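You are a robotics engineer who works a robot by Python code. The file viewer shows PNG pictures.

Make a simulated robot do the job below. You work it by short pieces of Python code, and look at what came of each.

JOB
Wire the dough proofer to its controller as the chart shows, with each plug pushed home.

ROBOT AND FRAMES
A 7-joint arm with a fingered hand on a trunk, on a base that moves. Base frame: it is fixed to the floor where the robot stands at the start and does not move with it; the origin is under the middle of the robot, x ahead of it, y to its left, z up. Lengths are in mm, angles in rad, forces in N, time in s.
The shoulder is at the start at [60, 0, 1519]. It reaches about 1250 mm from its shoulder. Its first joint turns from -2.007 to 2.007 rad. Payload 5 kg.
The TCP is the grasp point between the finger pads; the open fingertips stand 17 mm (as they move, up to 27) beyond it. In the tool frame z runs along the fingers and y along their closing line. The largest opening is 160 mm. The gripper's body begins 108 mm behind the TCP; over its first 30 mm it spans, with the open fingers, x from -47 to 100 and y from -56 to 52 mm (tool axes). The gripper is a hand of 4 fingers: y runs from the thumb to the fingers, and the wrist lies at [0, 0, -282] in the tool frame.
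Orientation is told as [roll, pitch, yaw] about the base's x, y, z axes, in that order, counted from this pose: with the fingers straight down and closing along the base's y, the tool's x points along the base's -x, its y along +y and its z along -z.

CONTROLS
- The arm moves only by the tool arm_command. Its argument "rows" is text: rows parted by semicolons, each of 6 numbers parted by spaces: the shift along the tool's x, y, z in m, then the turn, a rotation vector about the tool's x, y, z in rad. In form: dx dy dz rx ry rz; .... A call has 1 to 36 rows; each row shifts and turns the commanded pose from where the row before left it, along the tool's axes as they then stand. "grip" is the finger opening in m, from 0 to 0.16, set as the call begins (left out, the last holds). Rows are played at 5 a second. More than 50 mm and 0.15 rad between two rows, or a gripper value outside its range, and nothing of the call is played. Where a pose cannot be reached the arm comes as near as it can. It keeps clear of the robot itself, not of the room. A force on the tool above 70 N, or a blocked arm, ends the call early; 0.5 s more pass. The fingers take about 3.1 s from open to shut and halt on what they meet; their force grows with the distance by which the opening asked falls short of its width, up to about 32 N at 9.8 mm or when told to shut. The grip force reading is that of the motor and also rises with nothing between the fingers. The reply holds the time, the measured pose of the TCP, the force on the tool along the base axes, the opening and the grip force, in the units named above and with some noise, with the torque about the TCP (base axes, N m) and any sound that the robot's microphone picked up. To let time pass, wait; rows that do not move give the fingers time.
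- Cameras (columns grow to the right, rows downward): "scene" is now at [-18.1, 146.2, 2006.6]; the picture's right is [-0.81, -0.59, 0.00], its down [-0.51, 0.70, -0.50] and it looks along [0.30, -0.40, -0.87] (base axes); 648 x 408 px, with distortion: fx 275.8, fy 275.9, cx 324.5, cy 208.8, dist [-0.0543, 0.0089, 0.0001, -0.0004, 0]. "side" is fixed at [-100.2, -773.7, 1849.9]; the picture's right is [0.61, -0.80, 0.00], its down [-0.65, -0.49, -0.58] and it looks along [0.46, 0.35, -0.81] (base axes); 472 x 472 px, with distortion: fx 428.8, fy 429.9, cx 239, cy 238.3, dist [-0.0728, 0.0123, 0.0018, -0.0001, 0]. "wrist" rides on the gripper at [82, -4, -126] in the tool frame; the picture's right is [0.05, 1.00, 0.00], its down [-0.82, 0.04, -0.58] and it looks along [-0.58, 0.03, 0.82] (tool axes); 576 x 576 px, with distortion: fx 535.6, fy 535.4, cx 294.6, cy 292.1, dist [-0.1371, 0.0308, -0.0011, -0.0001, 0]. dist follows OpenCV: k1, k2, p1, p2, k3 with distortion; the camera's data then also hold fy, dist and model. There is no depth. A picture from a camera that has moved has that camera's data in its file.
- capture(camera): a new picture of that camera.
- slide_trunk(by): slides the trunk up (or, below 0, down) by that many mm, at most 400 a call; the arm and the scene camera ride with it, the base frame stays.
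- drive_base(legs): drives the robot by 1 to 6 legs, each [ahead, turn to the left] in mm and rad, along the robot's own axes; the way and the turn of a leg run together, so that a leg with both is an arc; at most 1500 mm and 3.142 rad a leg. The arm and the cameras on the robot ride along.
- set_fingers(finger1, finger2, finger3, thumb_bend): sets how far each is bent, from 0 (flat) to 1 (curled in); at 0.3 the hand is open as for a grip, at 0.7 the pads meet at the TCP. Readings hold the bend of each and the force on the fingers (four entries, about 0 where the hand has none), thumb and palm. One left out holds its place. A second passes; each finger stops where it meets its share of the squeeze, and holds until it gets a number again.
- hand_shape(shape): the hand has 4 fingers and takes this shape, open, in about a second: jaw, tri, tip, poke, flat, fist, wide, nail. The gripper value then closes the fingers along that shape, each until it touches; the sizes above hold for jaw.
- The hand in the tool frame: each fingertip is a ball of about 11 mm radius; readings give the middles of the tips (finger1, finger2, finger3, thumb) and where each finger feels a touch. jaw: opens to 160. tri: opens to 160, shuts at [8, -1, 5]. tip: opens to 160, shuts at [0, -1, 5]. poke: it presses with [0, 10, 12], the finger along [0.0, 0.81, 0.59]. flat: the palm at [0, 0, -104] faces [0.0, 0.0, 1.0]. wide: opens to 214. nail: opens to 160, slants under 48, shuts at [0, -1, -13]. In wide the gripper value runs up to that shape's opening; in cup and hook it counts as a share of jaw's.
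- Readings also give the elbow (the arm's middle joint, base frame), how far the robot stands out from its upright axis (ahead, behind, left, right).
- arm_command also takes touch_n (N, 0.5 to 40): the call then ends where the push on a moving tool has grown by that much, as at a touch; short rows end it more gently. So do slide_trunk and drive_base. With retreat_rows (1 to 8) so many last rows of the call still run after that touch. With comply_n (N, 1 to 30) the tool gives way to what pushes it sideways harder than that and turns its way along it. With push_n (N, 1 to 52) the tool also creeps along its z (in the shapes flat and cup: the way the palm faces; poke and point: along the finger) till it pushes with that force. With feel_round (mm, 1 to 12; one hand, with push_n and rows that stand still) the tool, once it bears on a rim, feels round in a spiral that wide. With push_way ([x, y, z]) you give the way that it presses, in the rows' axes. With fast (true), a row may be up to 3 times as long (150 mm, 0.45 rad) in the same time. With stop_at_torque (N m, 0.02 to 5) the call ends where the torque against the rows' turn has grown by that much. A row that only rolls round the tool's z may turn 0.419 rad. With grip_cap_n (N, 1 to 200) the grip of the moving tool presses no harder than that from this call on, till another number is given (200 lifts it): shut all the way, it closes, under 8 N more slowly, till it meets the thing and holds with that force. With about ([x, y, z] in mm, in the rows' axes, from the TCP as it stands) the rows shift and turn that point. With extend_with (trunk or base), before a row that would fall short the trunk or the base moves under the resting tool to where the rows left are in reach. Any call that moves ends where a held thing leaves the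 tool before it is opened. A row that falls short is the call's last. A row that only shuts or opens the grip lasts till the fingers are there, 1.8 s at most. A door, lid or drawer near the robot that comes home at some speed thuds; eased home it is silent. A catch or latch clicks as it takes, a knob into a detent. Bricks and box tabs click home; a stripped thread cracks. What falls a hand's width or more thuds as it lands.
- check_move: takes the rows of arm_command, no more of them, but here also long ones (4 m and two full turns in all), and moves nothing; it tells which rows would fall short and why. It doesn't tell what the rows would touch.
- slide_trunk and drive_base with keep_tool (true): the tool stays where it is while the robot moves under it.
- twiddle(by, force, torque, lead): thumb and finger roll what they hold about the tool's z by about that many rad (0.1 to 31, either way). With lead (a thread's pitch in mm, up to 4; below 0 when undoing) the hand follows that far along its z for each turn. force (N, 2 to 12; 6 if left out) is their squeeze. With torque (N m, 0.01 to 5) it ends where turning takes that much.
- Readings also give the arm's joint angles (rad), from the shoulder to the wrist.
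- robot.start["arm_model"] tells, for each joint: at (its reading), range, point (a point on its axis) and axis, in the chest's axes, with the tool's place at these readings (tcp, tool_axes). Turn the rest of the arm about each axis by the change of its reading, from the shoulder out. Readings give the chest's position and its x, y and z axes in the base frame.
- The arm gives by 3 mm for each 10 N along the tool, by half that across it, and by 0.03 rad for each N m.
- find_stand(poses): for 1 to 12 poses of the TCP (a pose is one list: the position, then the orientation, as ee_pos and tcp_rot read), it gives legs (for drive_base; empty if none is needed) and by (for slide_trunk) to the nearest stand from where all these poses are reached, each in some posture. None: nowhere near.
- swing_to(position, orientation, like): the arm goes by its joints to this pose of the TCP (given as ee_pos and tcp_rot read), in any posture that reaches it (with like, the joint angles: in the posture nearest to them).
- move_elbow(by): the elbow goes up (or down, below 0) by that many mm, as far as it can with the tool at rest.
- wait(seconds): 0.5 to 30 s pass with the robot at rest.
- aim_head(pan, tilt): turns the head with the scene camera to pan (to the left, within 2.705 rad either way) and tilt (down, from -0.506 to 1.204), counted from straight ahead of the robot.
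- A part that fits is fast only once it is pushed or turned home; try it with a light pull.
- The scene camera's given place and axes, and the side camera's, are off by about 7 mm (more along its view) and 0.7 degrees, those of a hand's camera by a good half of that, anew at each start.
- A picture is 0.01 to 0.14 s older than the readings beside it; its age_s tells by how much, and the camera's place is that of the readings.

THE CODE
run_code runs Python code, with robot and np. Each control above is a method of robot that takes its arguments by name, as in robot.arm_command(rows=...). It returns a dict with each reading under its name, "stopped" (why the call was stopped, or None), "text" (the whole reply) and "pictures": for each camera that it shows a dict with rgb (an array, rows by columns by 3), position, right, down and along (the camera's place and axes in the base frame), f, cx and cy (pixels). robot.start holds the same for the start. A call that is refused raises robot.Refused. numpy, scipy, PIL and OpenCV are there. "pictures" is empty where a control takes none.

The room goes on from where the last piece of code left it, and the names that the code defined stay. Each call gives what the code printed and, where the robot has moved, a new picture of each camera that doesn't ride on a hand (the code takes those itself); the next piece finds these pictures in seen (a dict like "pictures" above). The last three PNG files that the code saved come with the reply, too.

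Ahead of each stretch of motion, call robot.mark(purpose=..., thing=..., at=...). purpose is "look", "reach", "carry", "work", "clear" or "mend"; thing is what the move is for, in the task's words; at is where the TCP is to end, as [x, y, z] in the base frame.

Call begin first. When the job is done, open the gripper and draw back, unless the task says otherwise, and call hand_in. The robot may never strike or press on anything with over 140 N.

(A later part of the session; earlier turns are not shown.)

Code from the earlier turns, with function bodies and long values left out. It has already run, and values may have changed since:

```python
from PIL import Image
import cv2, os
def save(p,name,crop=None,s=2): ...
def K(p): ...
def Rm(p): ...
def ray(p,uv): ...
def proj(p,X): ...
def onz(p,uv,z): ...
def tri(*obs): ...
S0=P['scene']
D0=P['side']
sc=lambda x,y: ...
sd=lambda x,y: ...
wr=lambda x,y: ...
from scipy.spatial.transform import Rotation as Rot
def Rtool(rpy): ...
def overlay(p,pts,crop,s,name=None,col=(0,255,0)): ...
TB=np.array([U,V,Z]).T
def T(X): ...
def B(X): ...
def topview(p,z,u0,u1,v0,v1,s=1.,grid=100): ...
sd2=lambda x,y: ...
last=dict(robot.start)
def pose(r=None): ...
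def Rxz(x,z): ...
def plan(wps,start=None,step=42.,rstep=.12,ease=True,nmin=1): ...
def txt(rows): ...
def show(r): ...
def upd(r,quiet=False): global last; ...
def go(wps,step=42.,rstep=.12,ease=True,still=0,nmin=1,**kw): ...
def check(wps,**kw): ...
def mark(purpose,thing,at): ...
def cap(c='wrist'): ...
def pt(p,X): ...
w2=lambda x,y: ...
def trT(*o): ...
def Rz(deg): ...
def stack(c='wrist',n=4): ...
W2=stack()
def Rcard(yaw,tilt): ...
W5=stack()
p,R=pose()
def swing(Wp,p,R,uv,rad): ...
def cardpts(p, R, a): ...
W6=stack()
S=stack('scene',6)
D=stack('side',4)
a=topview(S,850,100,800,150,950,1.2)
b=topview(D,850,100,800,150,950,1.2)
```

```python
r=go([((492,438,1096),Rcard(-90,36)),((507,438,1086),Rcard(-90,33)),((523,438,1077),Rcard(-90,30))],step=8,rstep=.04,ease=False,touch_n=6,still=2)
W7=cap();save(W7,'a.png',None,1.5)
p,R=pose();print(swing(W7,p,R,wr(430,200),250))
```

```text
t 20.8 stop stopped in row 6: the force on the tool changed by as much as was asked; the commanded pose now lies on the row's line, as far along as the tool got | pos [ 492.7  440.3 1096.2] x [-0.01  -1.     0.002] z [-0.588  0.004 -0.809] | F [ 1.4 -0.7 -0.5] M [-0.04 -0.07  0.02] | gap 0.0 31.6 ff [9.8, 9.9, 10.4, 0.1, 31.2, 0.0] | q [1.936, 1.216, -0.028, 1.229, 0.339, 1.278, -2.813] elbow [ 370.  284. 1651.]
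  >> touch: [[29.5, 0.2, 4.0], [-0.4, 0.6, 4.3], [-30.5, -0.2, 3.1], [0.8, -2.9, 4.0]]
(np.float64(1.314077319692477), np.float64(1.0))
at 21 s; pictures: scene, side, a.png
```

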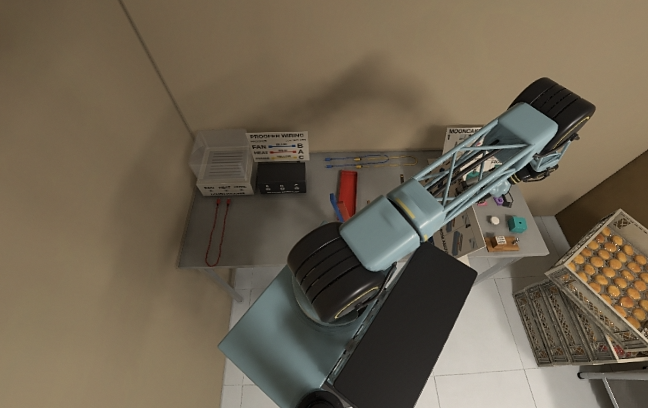

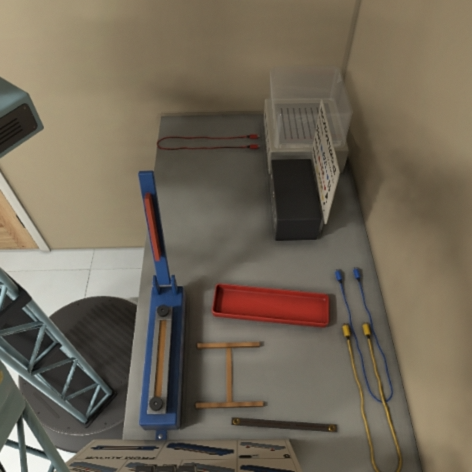

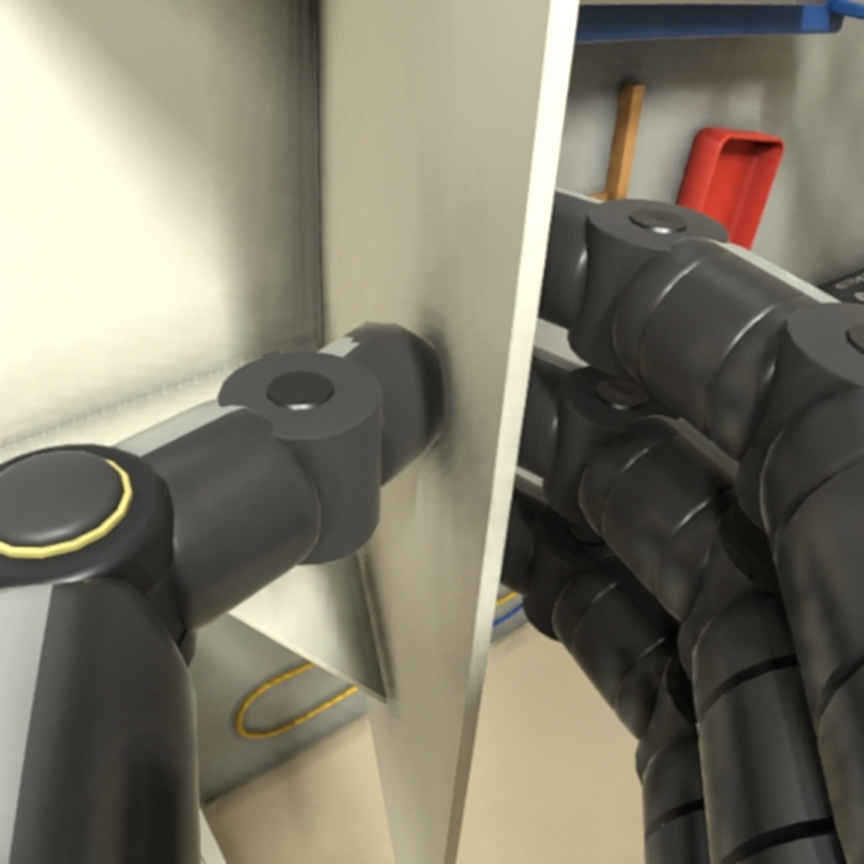

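```python
r=go([((507,440,1089),Rcard(-90,33)),((522,440,1080.5),Rcard(-90,30))],step=8,rstep=.04,ease=False,touch_n=8,still=2)
W7=cap();save(W7,'a.png',None,1.5)
```

```text
t 22.8 stop stopped in row 6: the force on the tool changed by as much as was asked; the commanded pose now lies on the row's line, as far along as the tool got | pos [ 521.1  438.7 1086.3] x [-0.002 -1.     0.   ] z [-0.521  0.001 -0.854] | F [ 0.7  0.4 -0.7] M [-0.02  0.08 -0.03] | gap 0.0 32.0 ff [9.8, 9.7, 9.9, 0.0, 30.0, 0.1] | q [1.93, 1.227, -0.044, 1.201, 0.319, 1.223, -2.815] elbow [ 371.  284. 1646.]
  >> touch: [[30.3, -0.5, 6.1], [0.4, 0.1, 6.4], [-29.5, 0.3, 6.2], [-0.3, -3.2, 3.5]]
at 23 s; pictures: scene, side, a.png
```

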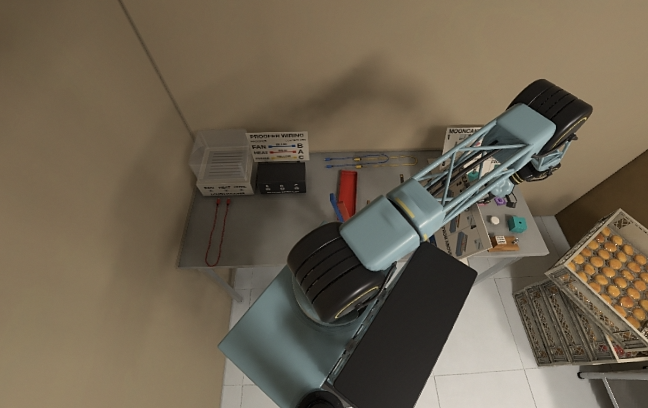

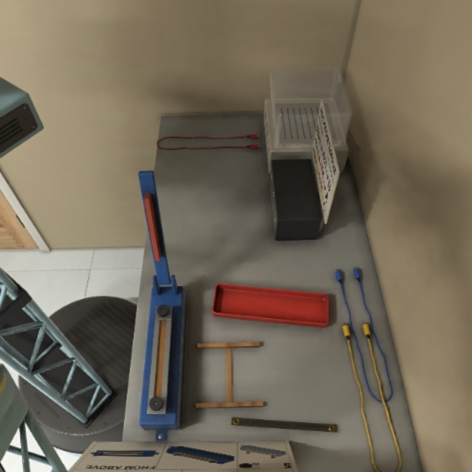

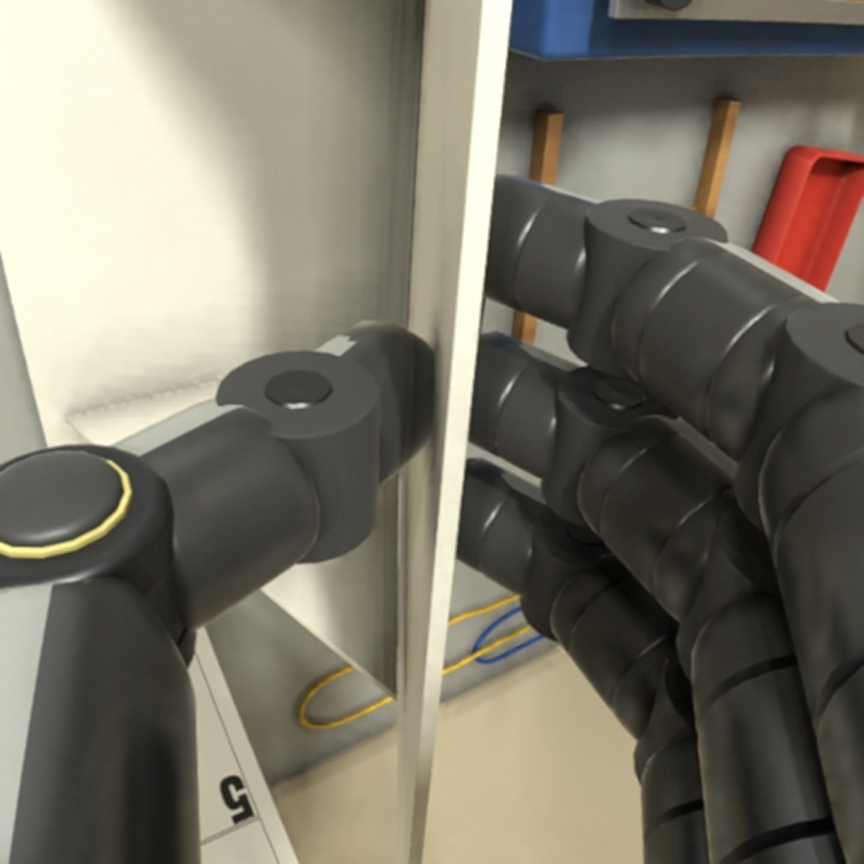

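```python
cardpose1=pose()
p,R=pose()
mark('clear','bag sealer card',p-75*R[:,2])
r=upd(robot.arm_command(rows='0 0 0 0 0 0',grip=0.045))
r=go([(p-75*R[:,2],R)],step=30)
W8=stack();save(W8,'a.png',None,1.5)
AM=robot.start['arm_model']
qa=np.array(AM['at']);AP=np.array(AM['point']);AA=np.array(AM['axis']);QL=np.array(AM['range'])
def fk(q,chest=None):
    chest=np.array(last['chest position'] if chest is None else chest,float)
    CA=np.array(last['chest axes']).T
    Rr=np.eye(3);t=np.zeros(3);pts=[]
    for i in range(7):
        pts.append(Rr@AP[i]+t)
        Ri=Rot.from_rotvec(AA[i]/np.linalg.norm(AA[i])*(q[i]-qa[i])).as_matrix()
        t=t+Rr@(AP[i]-Ri@AP[i]);Rr=Rr@Ri
    p=Rr@np.array(AM['tcp'])+t;Rt=Rr@np.array(AM['tool_axes']).T
    return T(CA@p+chest),TB.T@CA@Rt,T(np.array(pts)@CA.T+chest)
print(fk(last['joint angles'])[:2],pose(),last['chest position'])
```

```text
t 24.6 stop None | pos [ 518.7  440.1 1085.8] x [-0.002 -1.     0.002] z [-0.519 -0.001 -0.855] | F [ 0.3 -0.6 -0.6] M [-0.03 -0.    0.02] | gap 45.4 0.1 ff [0.1, 0.1, 0.1, 0.0, 0.0, 0.0] | q [1.929, 1.227, -0.044, 1.203, 0.319, 1.22, -2.815] elbow [ 369.  285. 1648.]
t 26.0 stop None | pos [ 560.8  437.8 1151.1] x [-0.002 -1.     0.002] z [-0.519 -0.001 -0.855] | F [ 0.1 -0.1  1.4] M [-0.01 -0.03 -0.05] | gap 45.4 0.1 ff [0.0, 0.1, 0.1, 0.0, 0.0, 0.0] | q [1.955, 1.192, -0.049, 1.103, 0.295, 1.354, -2.796] elbow [ 370.  271. 1664.]
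(array([ 562.965,  437.103, 1149.571]), array([[-0.002, -0.854, -0.52 ],
       [-1.   ,  0.003, -0.001],
       [ 0.002,  0.52 , -0.854]])) (array([ 560.768,  437.815, 1151.1  ]), array([[-0.002, -0.855, -0.519],
       [-1.   ,  0.002, -0.001],
       [ 0.002,  0.519, -0.855]])) [-0.7, -1.5, 1518.6]
at 26 s; pictures: scene, side, a.png
```

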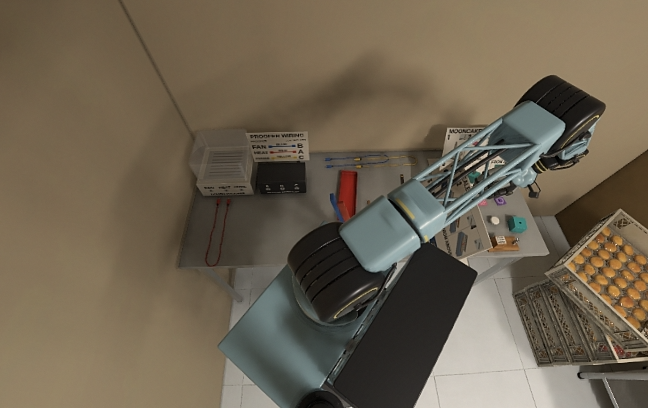

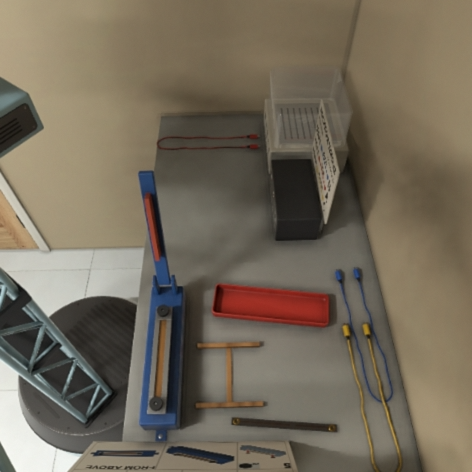

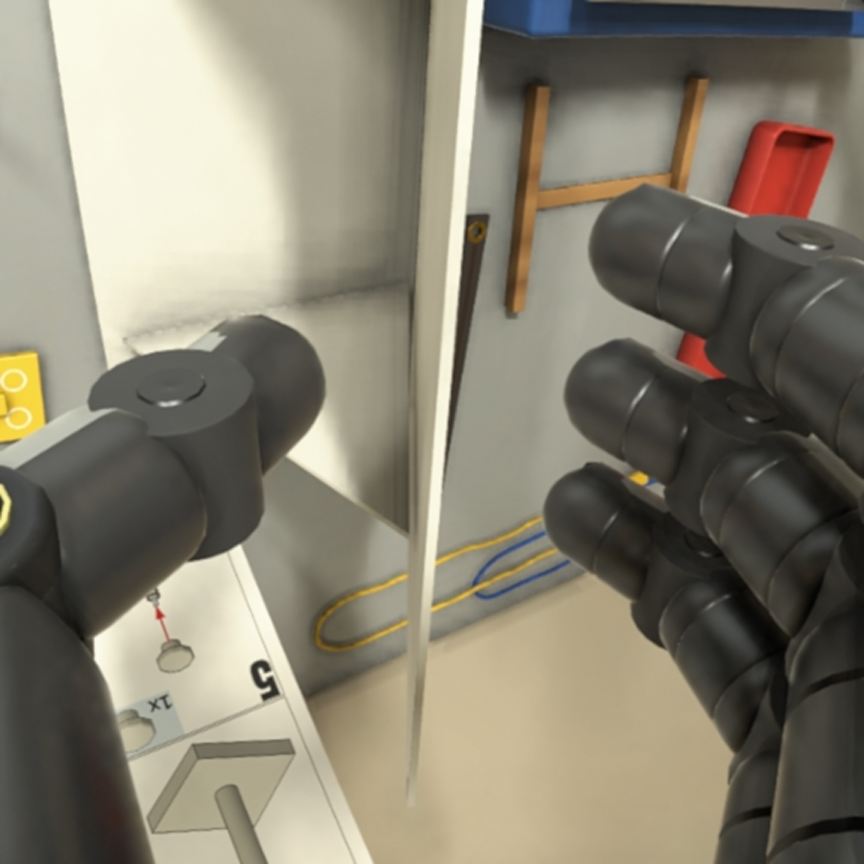

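```python
def onv(p,uv,v):
    o,d=ray(p,uv);o=T(o);d=T(d);return o+d*(v-o[1])/d[1]
def onzT(p,uv,z): return T(onz(p,uv,z))
print('lever top',trT((S0,sc(727,378)),(D0,sd(366,432))))
s7=lambda x,y:(180+(x+.5)/7-.5,115+(y+.5)/7-.5)
S=stack('scene',6)
print('base line',onzT(S,s7(165,570),851),onzT(S,s7(520,560),851),onzT(S,s7(567,553),851),onzT(S,s7(882,548),851))
for n,q in dict(FAN=(220,530),HEAT=(324,529),SEN=(432,524),A=(618,519),B=(717,517),C=(818,514),ptop=(116,488),ctop=(880,467),lidtop=(62,342)).items(): print(n,onv(S,s7(*q),648).round(0))
def Rp(th,yaw=0,roll=0):
    t=np.radians(th);return Rz(yaw)@Rot.from_euler('y',roll,degrees=True).as_matrix()@Rxz((0,-np.cos(t),-np.sin(t)),(0,np.sin(t),-np.cos(t)))
wps=[((480,480,1210),Rot.from_rotvec([0,.35,0]).as_matrix()@Rp(5)),((100,570,1200),Rp(15)),((-200,560,1090),Rp(30)),((-290,540,960),Rp(38)),((-500,560,930),Rp(38)),((-515,615,862),Rp(38))]
print(wps[0][1]);check(wps)
```

```text
lever top (array([ -32.8,  372.2, 1242.7]), [0.9, 0.9])
base line [-652.7    643.794  851.   ] [-396.563  640.311  851.   ] [-363.235  644.741  851.   ] [-137.676  638.697  851.   ]
FAN [-599.  648.  892.]
HEAT [-527.  648.  888.]
SEN [-451.  648.  889.]
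A [-321.  648.  886.]
B [-251.  648.  884.]
C [-181.  648.  883.]
ptop [-651.  648.  947.]
ctop [-134.  648.  937.]
lidtop [-623.  648. 1099.]
[[-0.03  -0.939 -0.342]
 [-0.996  0.     0.087]
 [-0.082  0.343 -0.936]]
34 every row is in reach
fingertips at the last pose, as now bent (base frame): [[801.0, -123.0, 840.0], [816.0, -141.0, 858.0], [830.0, -160.0, 877.0], [761.0, -184.0, 860.0]]
at 26 s; pictures: scene, side
```

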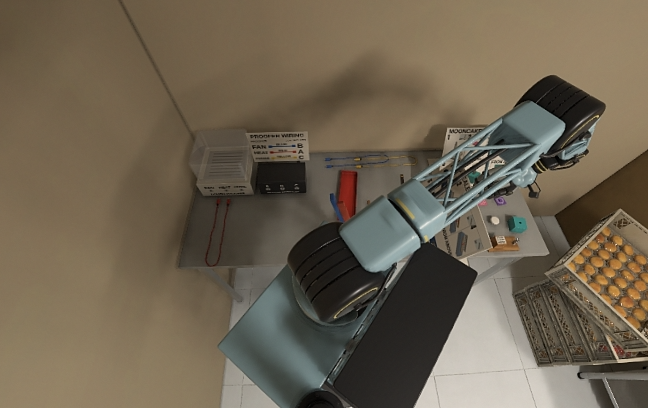

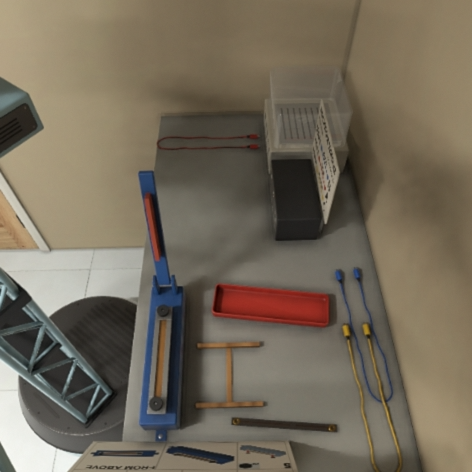

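```python
mark('reach','red lead, first plug',(-512,618,862))
r=go([((470,490,1215),Rot.from_rotvec([0,.35,0]).as_matrix()@Rp(3)),((100,585,1205),Rp(8)),((-150,580,1160),Rp(15)),((-265,565,1030),Rp(30)),((-300,570,965),Rp(36))],step=45,grip=0.07)
W9=stack();save(W9,'a.png',None,2)
```

```text
t 31.5 stop None | pos [-299.2  569.7  965.3] x [ 0.    -0.81  -0.586] z [-0.002  0.586 -0.81 ] | F [ 0.1  0.1 -0.3] M [0.06 0.01 0.02] | gap 69.4 0.1 ff [0.0, 0.1, 0.0, 0.0, 0.0, 0.0] | q [0.534, 1.234, 0.234, 2.107, 0.565, -0.899, -1.716] elbow [-228.  486. 1643.]
at 31 s; pictures: scene, side, a.png
```

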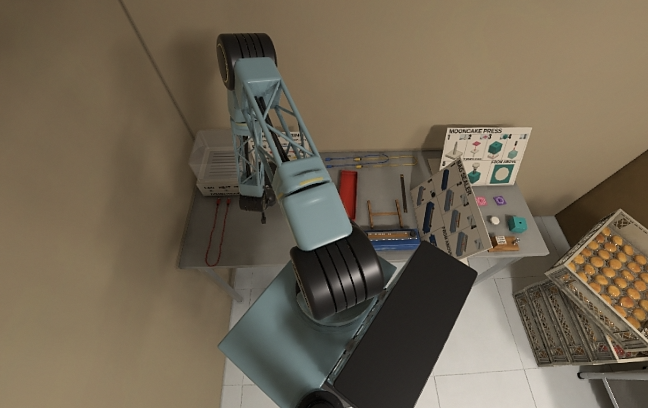

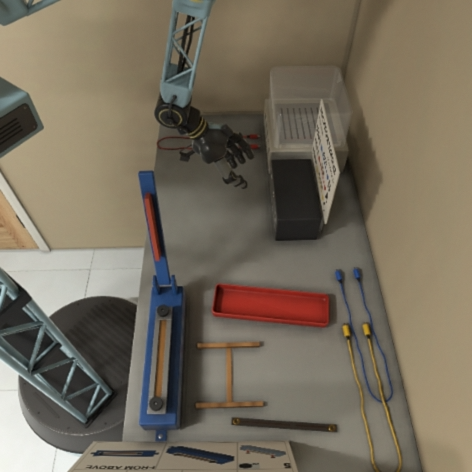

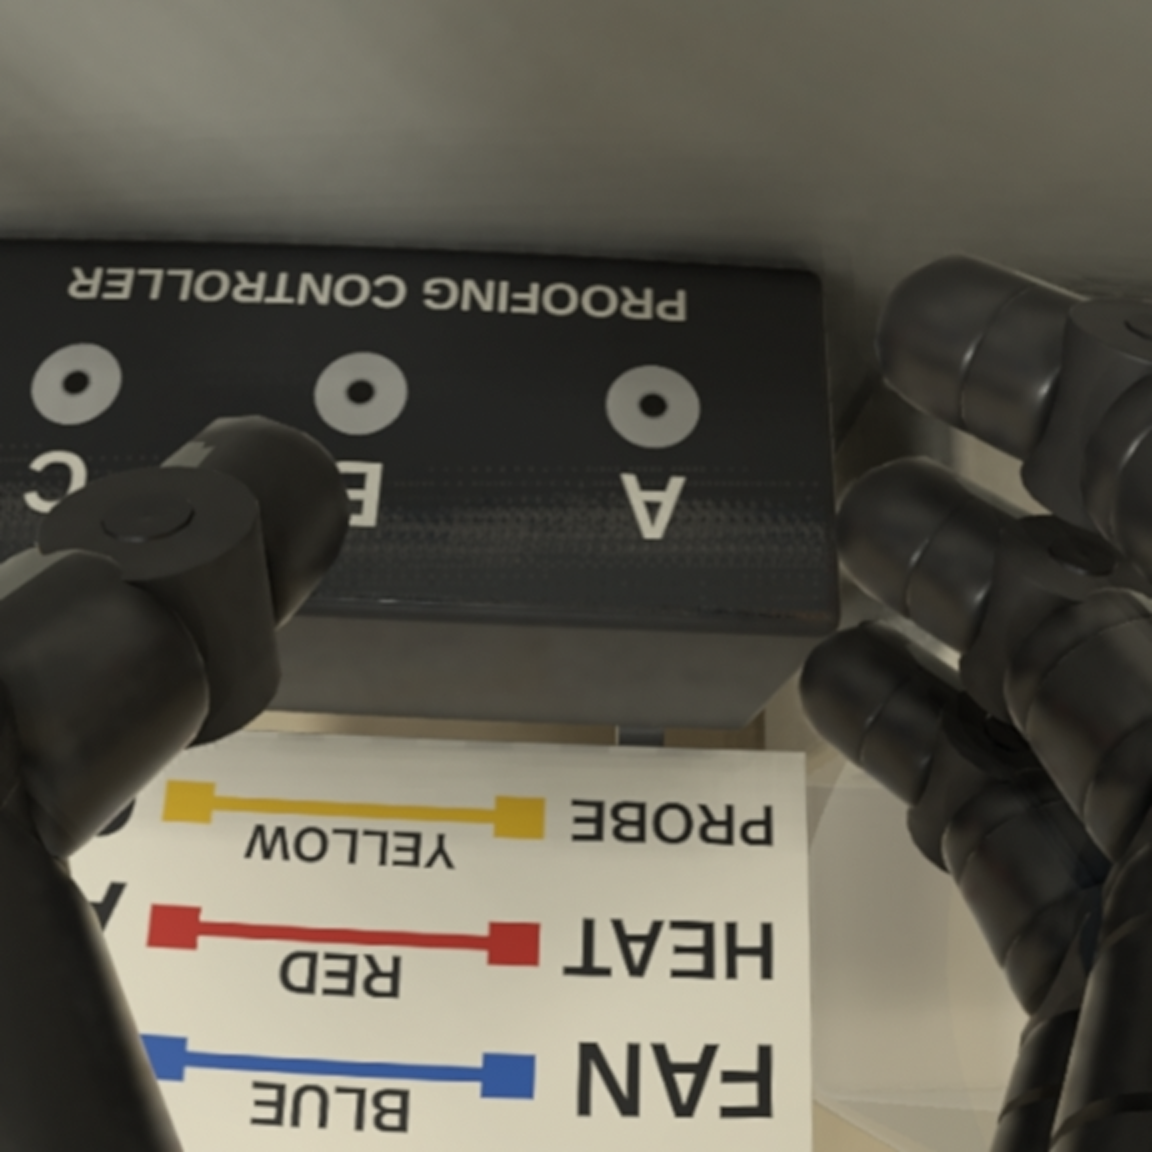

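```python
r=upd(robot.set_fingers(finger1=0.0,finger2=0.61,finger3=1.0,thumb_bend=0.61))
print(r['fingertips'],r['bend'])
W10=stack();save(W10,'a.png',None,2)
save(stack('side',4),'b.png',(160,90,290,220),8)
```

```text
t 32.7 stop None | pos [-299.1  569.7  965.4] x [ 0.    -0.81  -0.586] z [-0.004  0.586 -0.81 ] | F [ 0.2 -1.   0.3] M [-0.01 -0.    0.01] | gap 116.3 0.0 ff [0.0, 0.1, 0.1, 0.1, 0.0, 0.1] | q [0.536, 1.234, 0.234, 2.107, 0.562, -0.899, -1.716] elbow [-228.  486. 1643.]
[[29.5, 95.8, -2.0], [0.6, 29.6, 6.4], [-29.9, -3.4, -9.6], [0.6, -31.6, 4.1]] [0.26, 0.61, 0.78, 0.61]
at 33 s; pictures: scene, side, a.png, b.png
```

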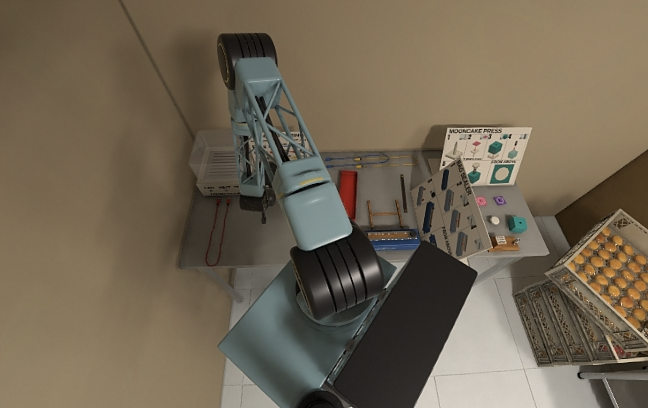

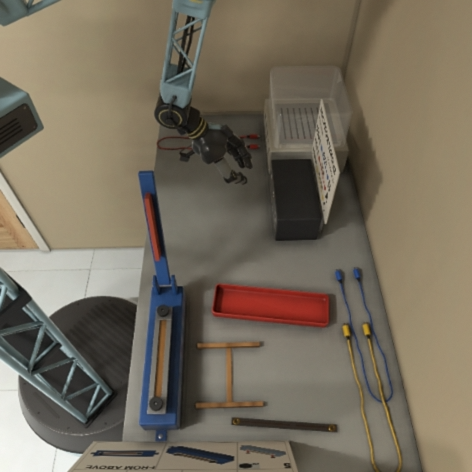

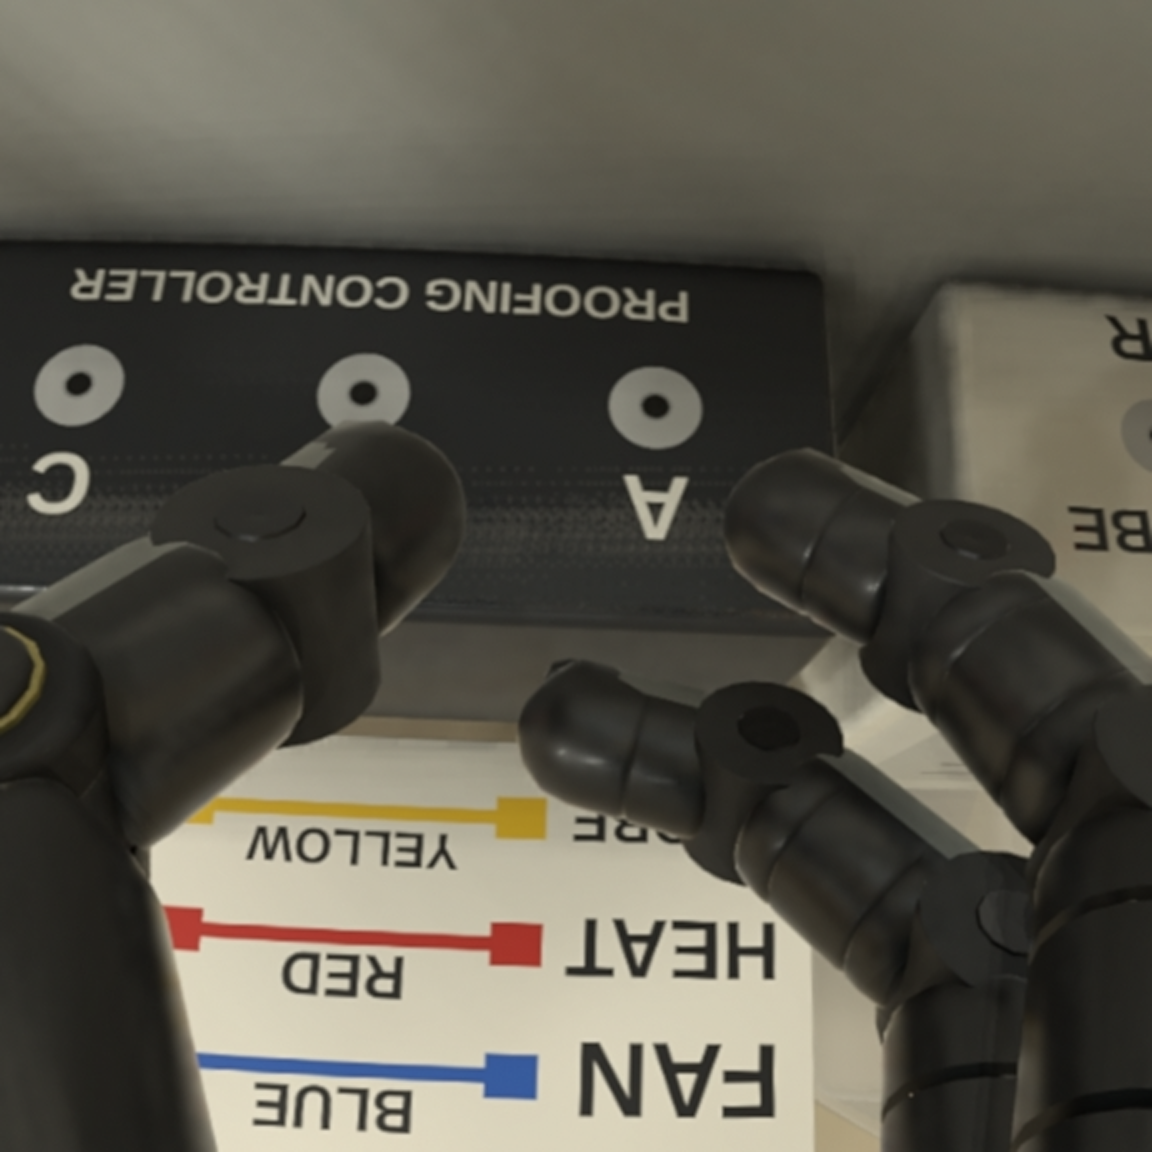

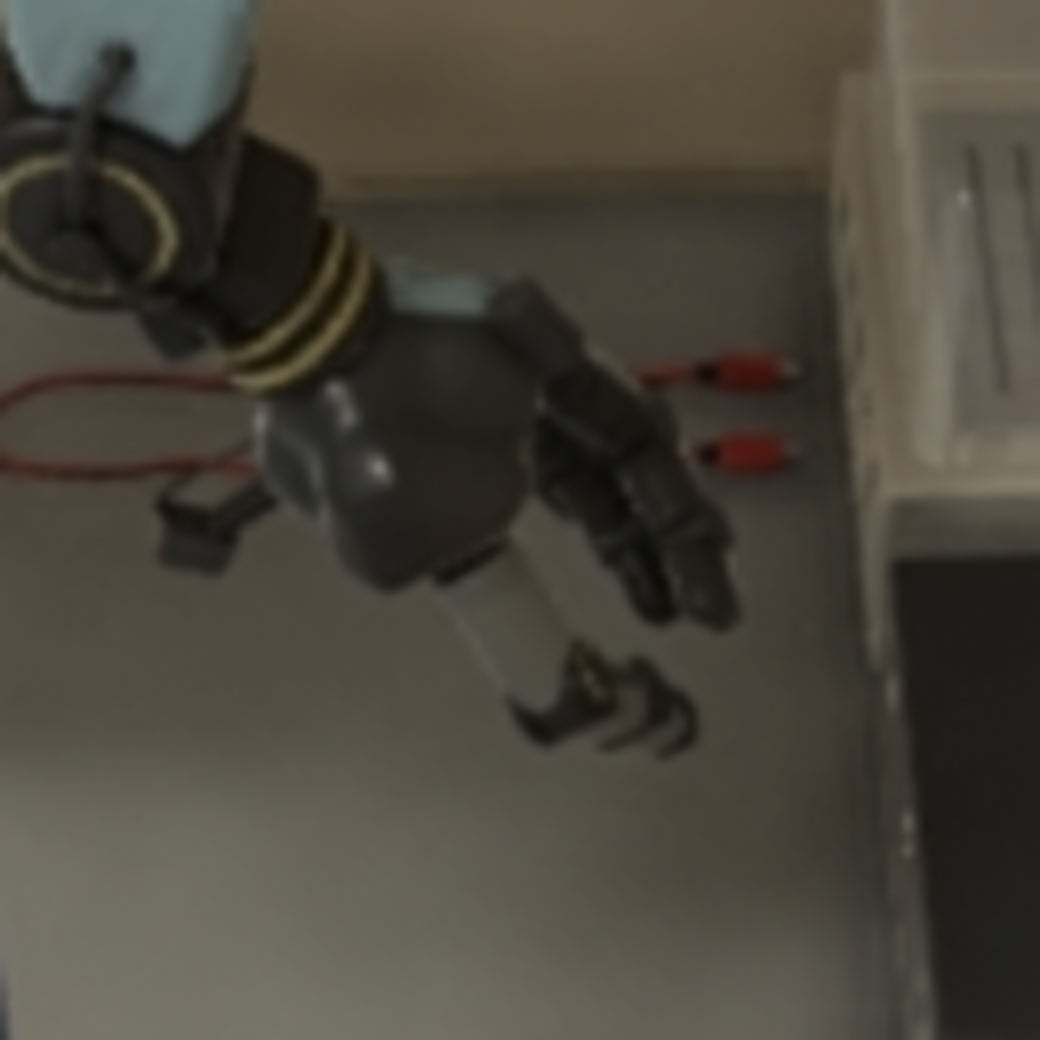

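```python
r=go([((-420,562,955),Rp(36)),((-505,575,935),Rp(36))],step=42)
print(r['fingertips'],r['bend'])
W11=stack();save(W11,'a.png',None,2)
save(stack('side',4),'b.png',(160,70,290,200),8)
```

```text
t 34.6 stop None | pos [-506.6  574.9  935.9] x [ 0.002 -0.806 -0.592] z [ 0.002  0.592 -0.806] | F [ 0.9 -0.  -0.6] M [ 0.02 -0.02 -0.04] | gap 145.7 0.0 ff [0.1, 0.0, 0.1, 0.0, 0.1, 0.0] | q [0.264, 1.328, 0.305, 1.728, 1.009, -0.799, -1.983] elbow [-350.  429. 1597.]
[[29.9, 126.7, -16.0], [0.6, 29.6, 6.4], [-30.5, -24.6, -51.5], [0.6, -31.6, 4.1]] [0.01, 0.61, 1.0, 0.61]
at 35 s; pictures: scene, side, a.png, b.png
```

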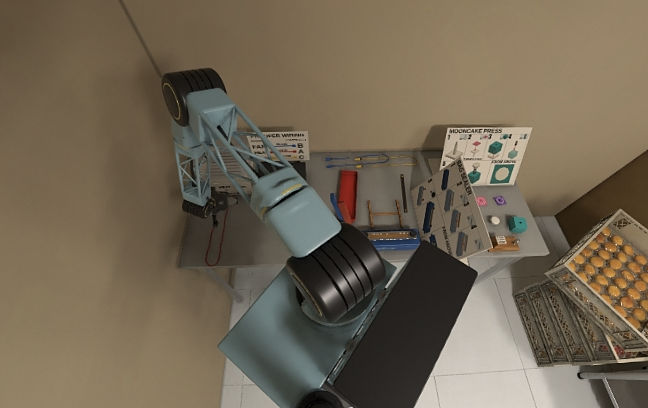

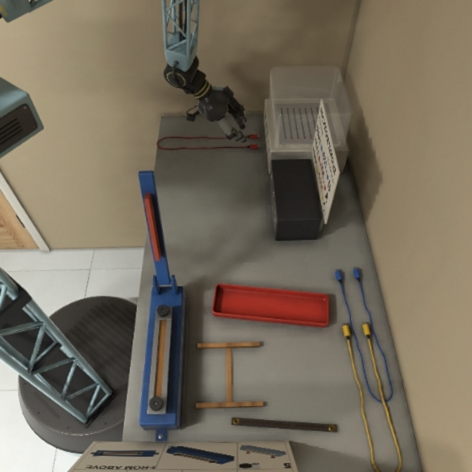

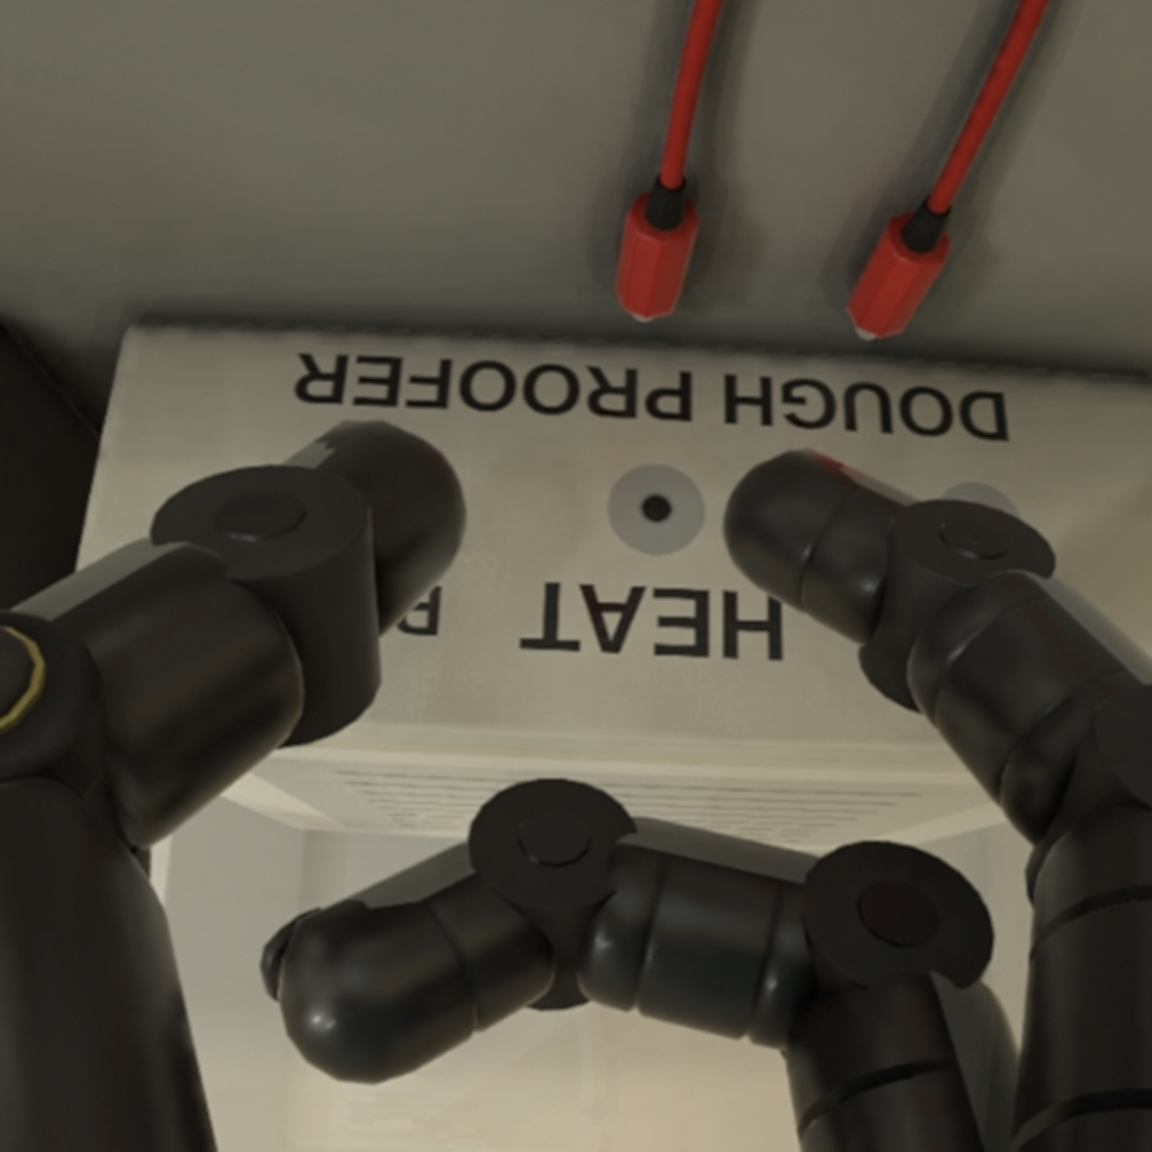

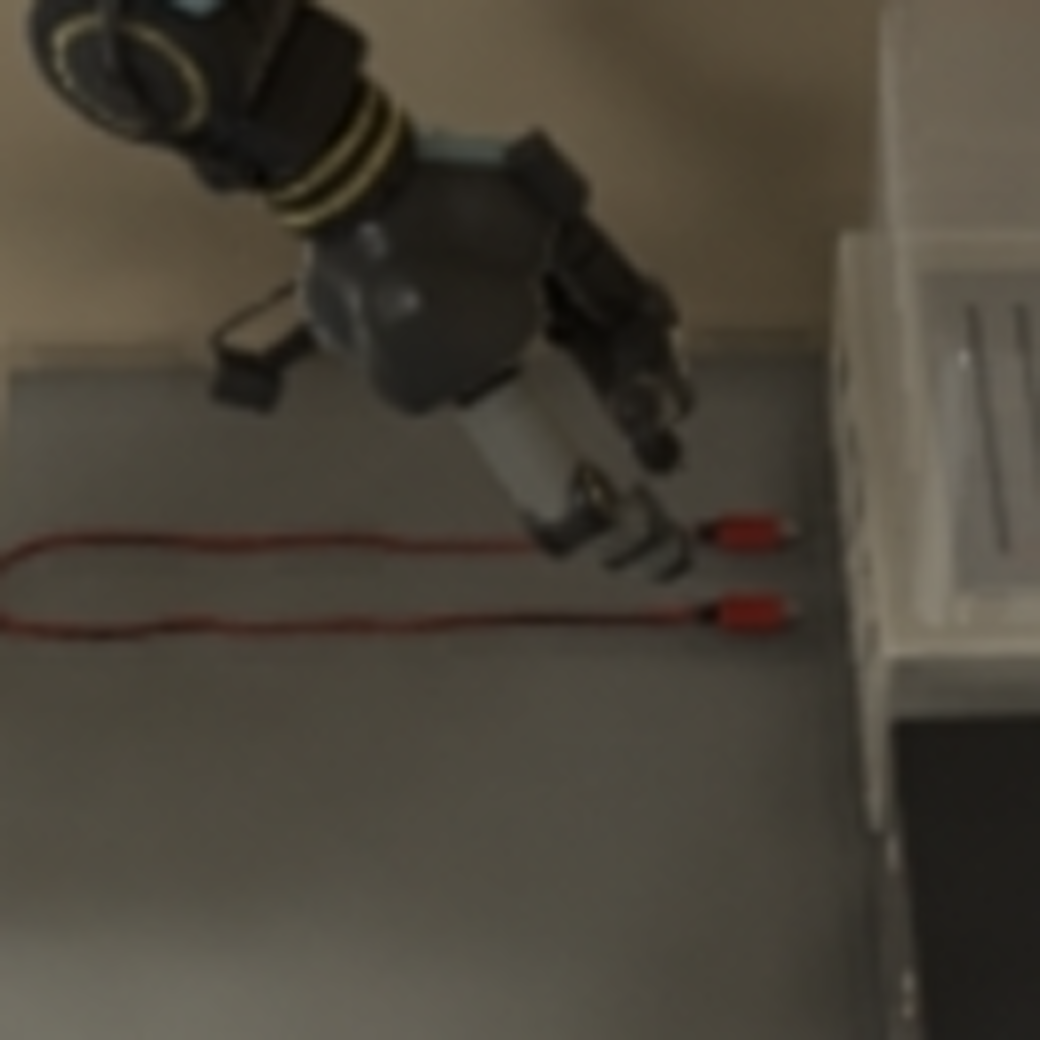

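```python
def camtool(Wp,r):
    p=np.array(r['ee_pos']);R=Rtool(r['tcp_rot'])
    return R.T@(Wp['position']-p),Rm(Wp)@R
c,Rc_=camtool(W11,last);print(c,Rc_)
ps=[cap() for _ in range(4)];print([q['position'] for q in ps],[q['along'] for q in ps])
toolcam=dict(W11);toolcam['position']=c;toolcam['right'],toolcam['down'],toolcam['along']=Rc_
def ball(cam,c,rad,n=40):
    c=np.array(c,float);d=c-cam['position'];L=np.linalg.norm(d);d/=L
    a=np.cross(d,[0,1,0.1]);a/=np.linalg.norm(a);b=np.cross(d,a);t=np.linspace(0,2*np.pi,n,endpoint=False)
    return c-d*rad**2/L+rad*np.sqrt(1-rad**2/L**2)*(np.outer(np.cos(t),a)+np.outer(np.sin(t),b))
pts=np.vstack([ball(toolcam,t,11) for t in last['fingertips'][1:]])
overlay(toolcam,pts,(100,180,460,560),3,'a.png')
def onx(cam,uv,x):
    o,d=ray(cam,uv);return o+d*(x-o[0])/d[0]
print('DIP3',onx(toolcam,w2(552,838),-19),'PIP3',onx(toolcam,w2(898,913),-19),'DIP2',onx(toolcam,w2(973,540),11),'IPth',onx(toolcam,w2(260,515),13))
save(W11,'b.png',(290,70,490,190),6)
```

```text
[  83.241   -4.472 -124.318] [[ 0.05   0.999  0.003]
 [-0.814  0.043 -0.579]
 [-0.578  0.027  0.815]]
[array([663.4, -24.9, 986.9]), array([663.4, -24.9, 986.9]), array([663.4, -24.9, 986.9]), array([663.4, -24.9, 986.9])] [array([ 0.614, -0.724, -0.316]), array([ 0.614, -0.724, -0.316]), array([ 0.614, -0.724, -0.316]), array([ 0.614, -0.724, -0.316])]
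DIP3 [-19.     -4.29  -34.888] PIP3 [-19.     37.307 -45.218] DIP2 [11.    48.976 -8.686] IPth [ 13.    -41.883 -13.437]
at 35 s; pictures: a.png, b.png
```

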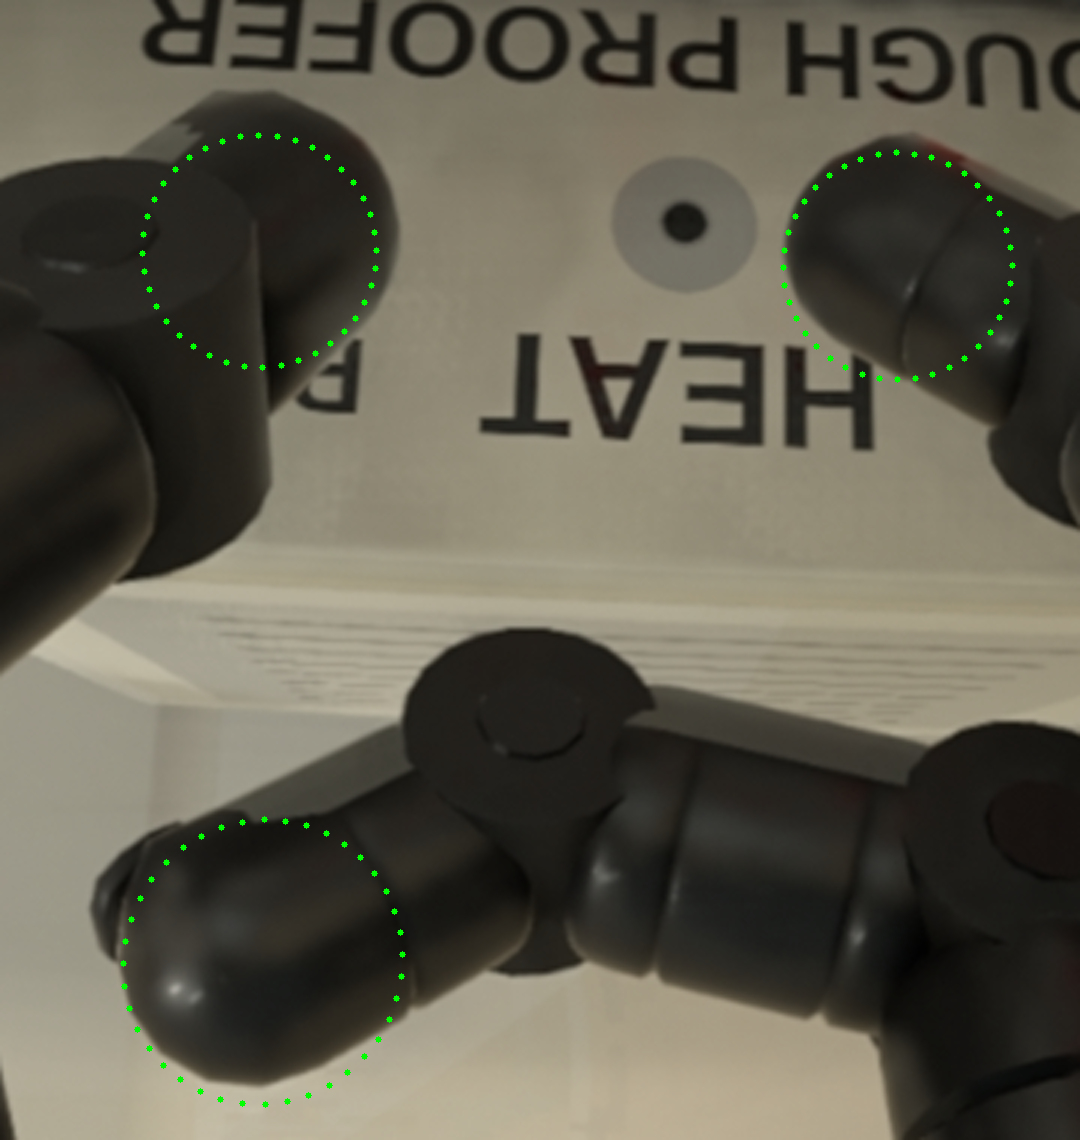

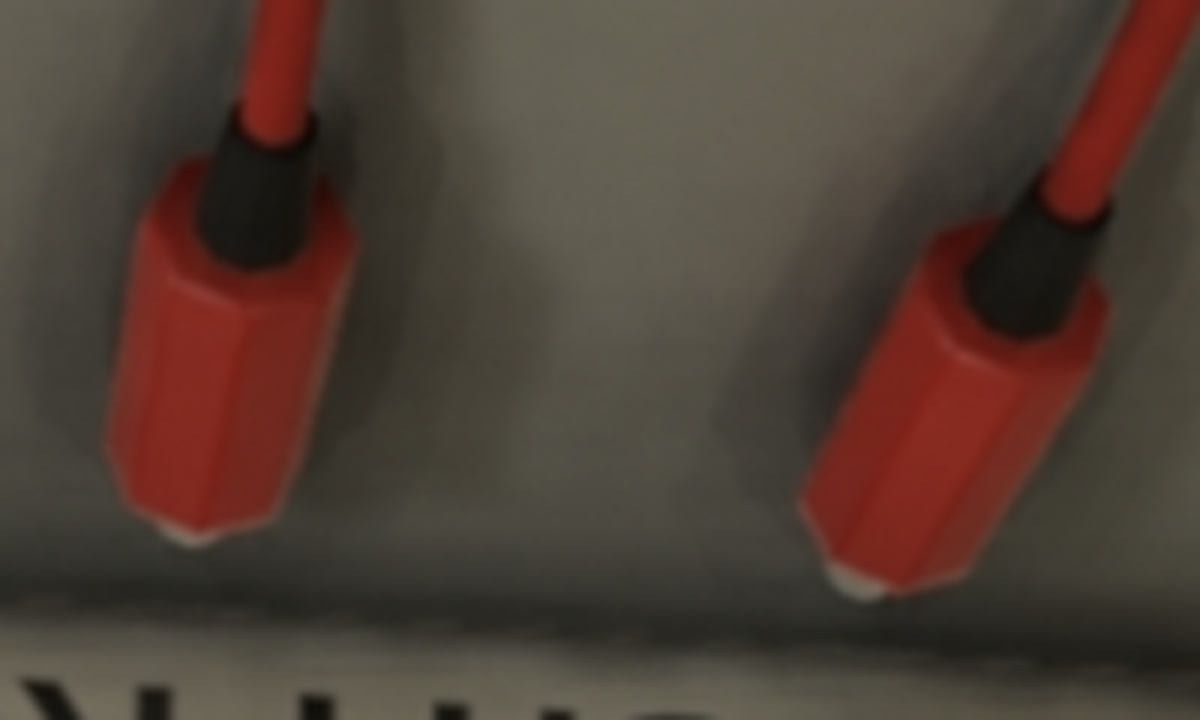

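```python
def faceview(p,v,u0,u1,z0,z1,s=4.,grid=20):
    uu,zz=np.meshgrid(np.arange(u0,u1,1/s),np.arange(z1,z0,-1/s))
    X=B(np.stack([uu,np.full_like(uu,v,dtype=float),zz],-1).reshape(-1,3))
    m=proj(p,X).reshape(uu.shape+(2,)).astype(np.float32)
    im=cv2.remap(np.asarray(p['rgb']),m[...,0],m[...,1],cv2.INTER_CUBIC)
    if grid:
        for u in range(int(np.ceil(u0/grid)*grid),int(u1),grid):
            x=int((u-u0)*s);cv2.putText(im,str(u),(x-15,12),0,.4,(0,255,0))
            for z in range(int(np.ceil(z0/grid)*grid),int(z1),grid):
                cv2.drawMarker(im,(x,int((z1-z)*s)),(0,255,0),cv2.MARKER_CROSS,5)
        for z in range(int(np.ceil(z0/grid)*grid),int(z1),grid): cv2.putText(im,str(z),(0,int((z1-z)*s)+4),0,.4,(0,255,0))
    return im
a=faceview(W10,664,-520,-160,840,960,4);b=faceview(W11,664,-680,-320,840,960,4)
Image.fromarray(np.vstack([a,b])).save('a.png')
def blob(p,uv,rad=11,dark=True):
    g=cv2.cvtColor(np.asarray(p['rgb']),cv2.COLOR_RGB2GRAY).astype(float)
    uv=np.array(uv,float)
    for _ in range(3):
        yy,xx=np.mgrid[0:g.shape[0],0:g.shape[1]];d=np.hypot(xx-uv[0],yy-uv[1])
        bg=np.median(g[(d>rad)&(d<rad+3)]);lo=np.percentile(g[d<rad],8)
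        wt=np.clip((bg-g)/(bg-lo),0,1)*(d<rad);wt[wt<.15]=0
        uv=np.array([(wt*xx).sum(),(wt*yy).sum()])/wt.sum()
    return uv,2*np.sqrt(wt.sum()/np.pi)
for n,W,q in(('A',W9,(653,405)),('B',W9,(360,391)),('C',W9,(76,382)),('A',W10,(656,406)),('B',W10,(363,393)),('C',W10,(78,383)),('HEAT',W11,(656,508))):
    uv,d=blob(W,w2(*q));print(n,uv,round(d,1),onv(W,uv,664))
w6=lambda x,y:(290+(x+.5)/6-.5,70+(y+.5)/6-.5)
w10=lambda x,y:(105+(x+.5)/10-.5,320+(y+.5)/10-.5)
print('relief end R',trT((W11,w6(277,120)),(W2,w10(578,228))),'L',trT((W11,w6(1078,197)),(W2,w10(634,586))))
print('rear face R',trT((W11,w6(250,228)),(W2,w10(488,262))),'L',trT((W11,w6(1018,296)),(W2,w10(552,618))))
```

```text
A [326.09  202.211] 12.8 [-316.261  664.     889.906]
B [179.765 195.555] 12.9 [-243.618  664.     889.651]
C [ 37.543 190.8  ] 12.4 [-170.724  664.     889.397]
A [327.393 202.647] 12.9 [-316.936  664.     890.235]
B [181.185 196.227] 12.9 [-244.376  664.     890.063]
C [ 38.912 191.501] 12.3 [-171.57   664.     889.784]
HEAT [327.691 253.6  ] 14.1 [-523.316  664.     890.884]
relief end R (array([-519.2,  596.9,  851.7]), [0.3, 0.3]) L (array([-571. ,  598.7,  851.1]), [0.9, 0.9])
rear face R (array([-518.6,  606.6,  852.7]), [0.2, 0.2]) L (array([-570. ,  608. ,  852.2]), [0.8, 0.8])
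at 35 s; pictures: a.png
```

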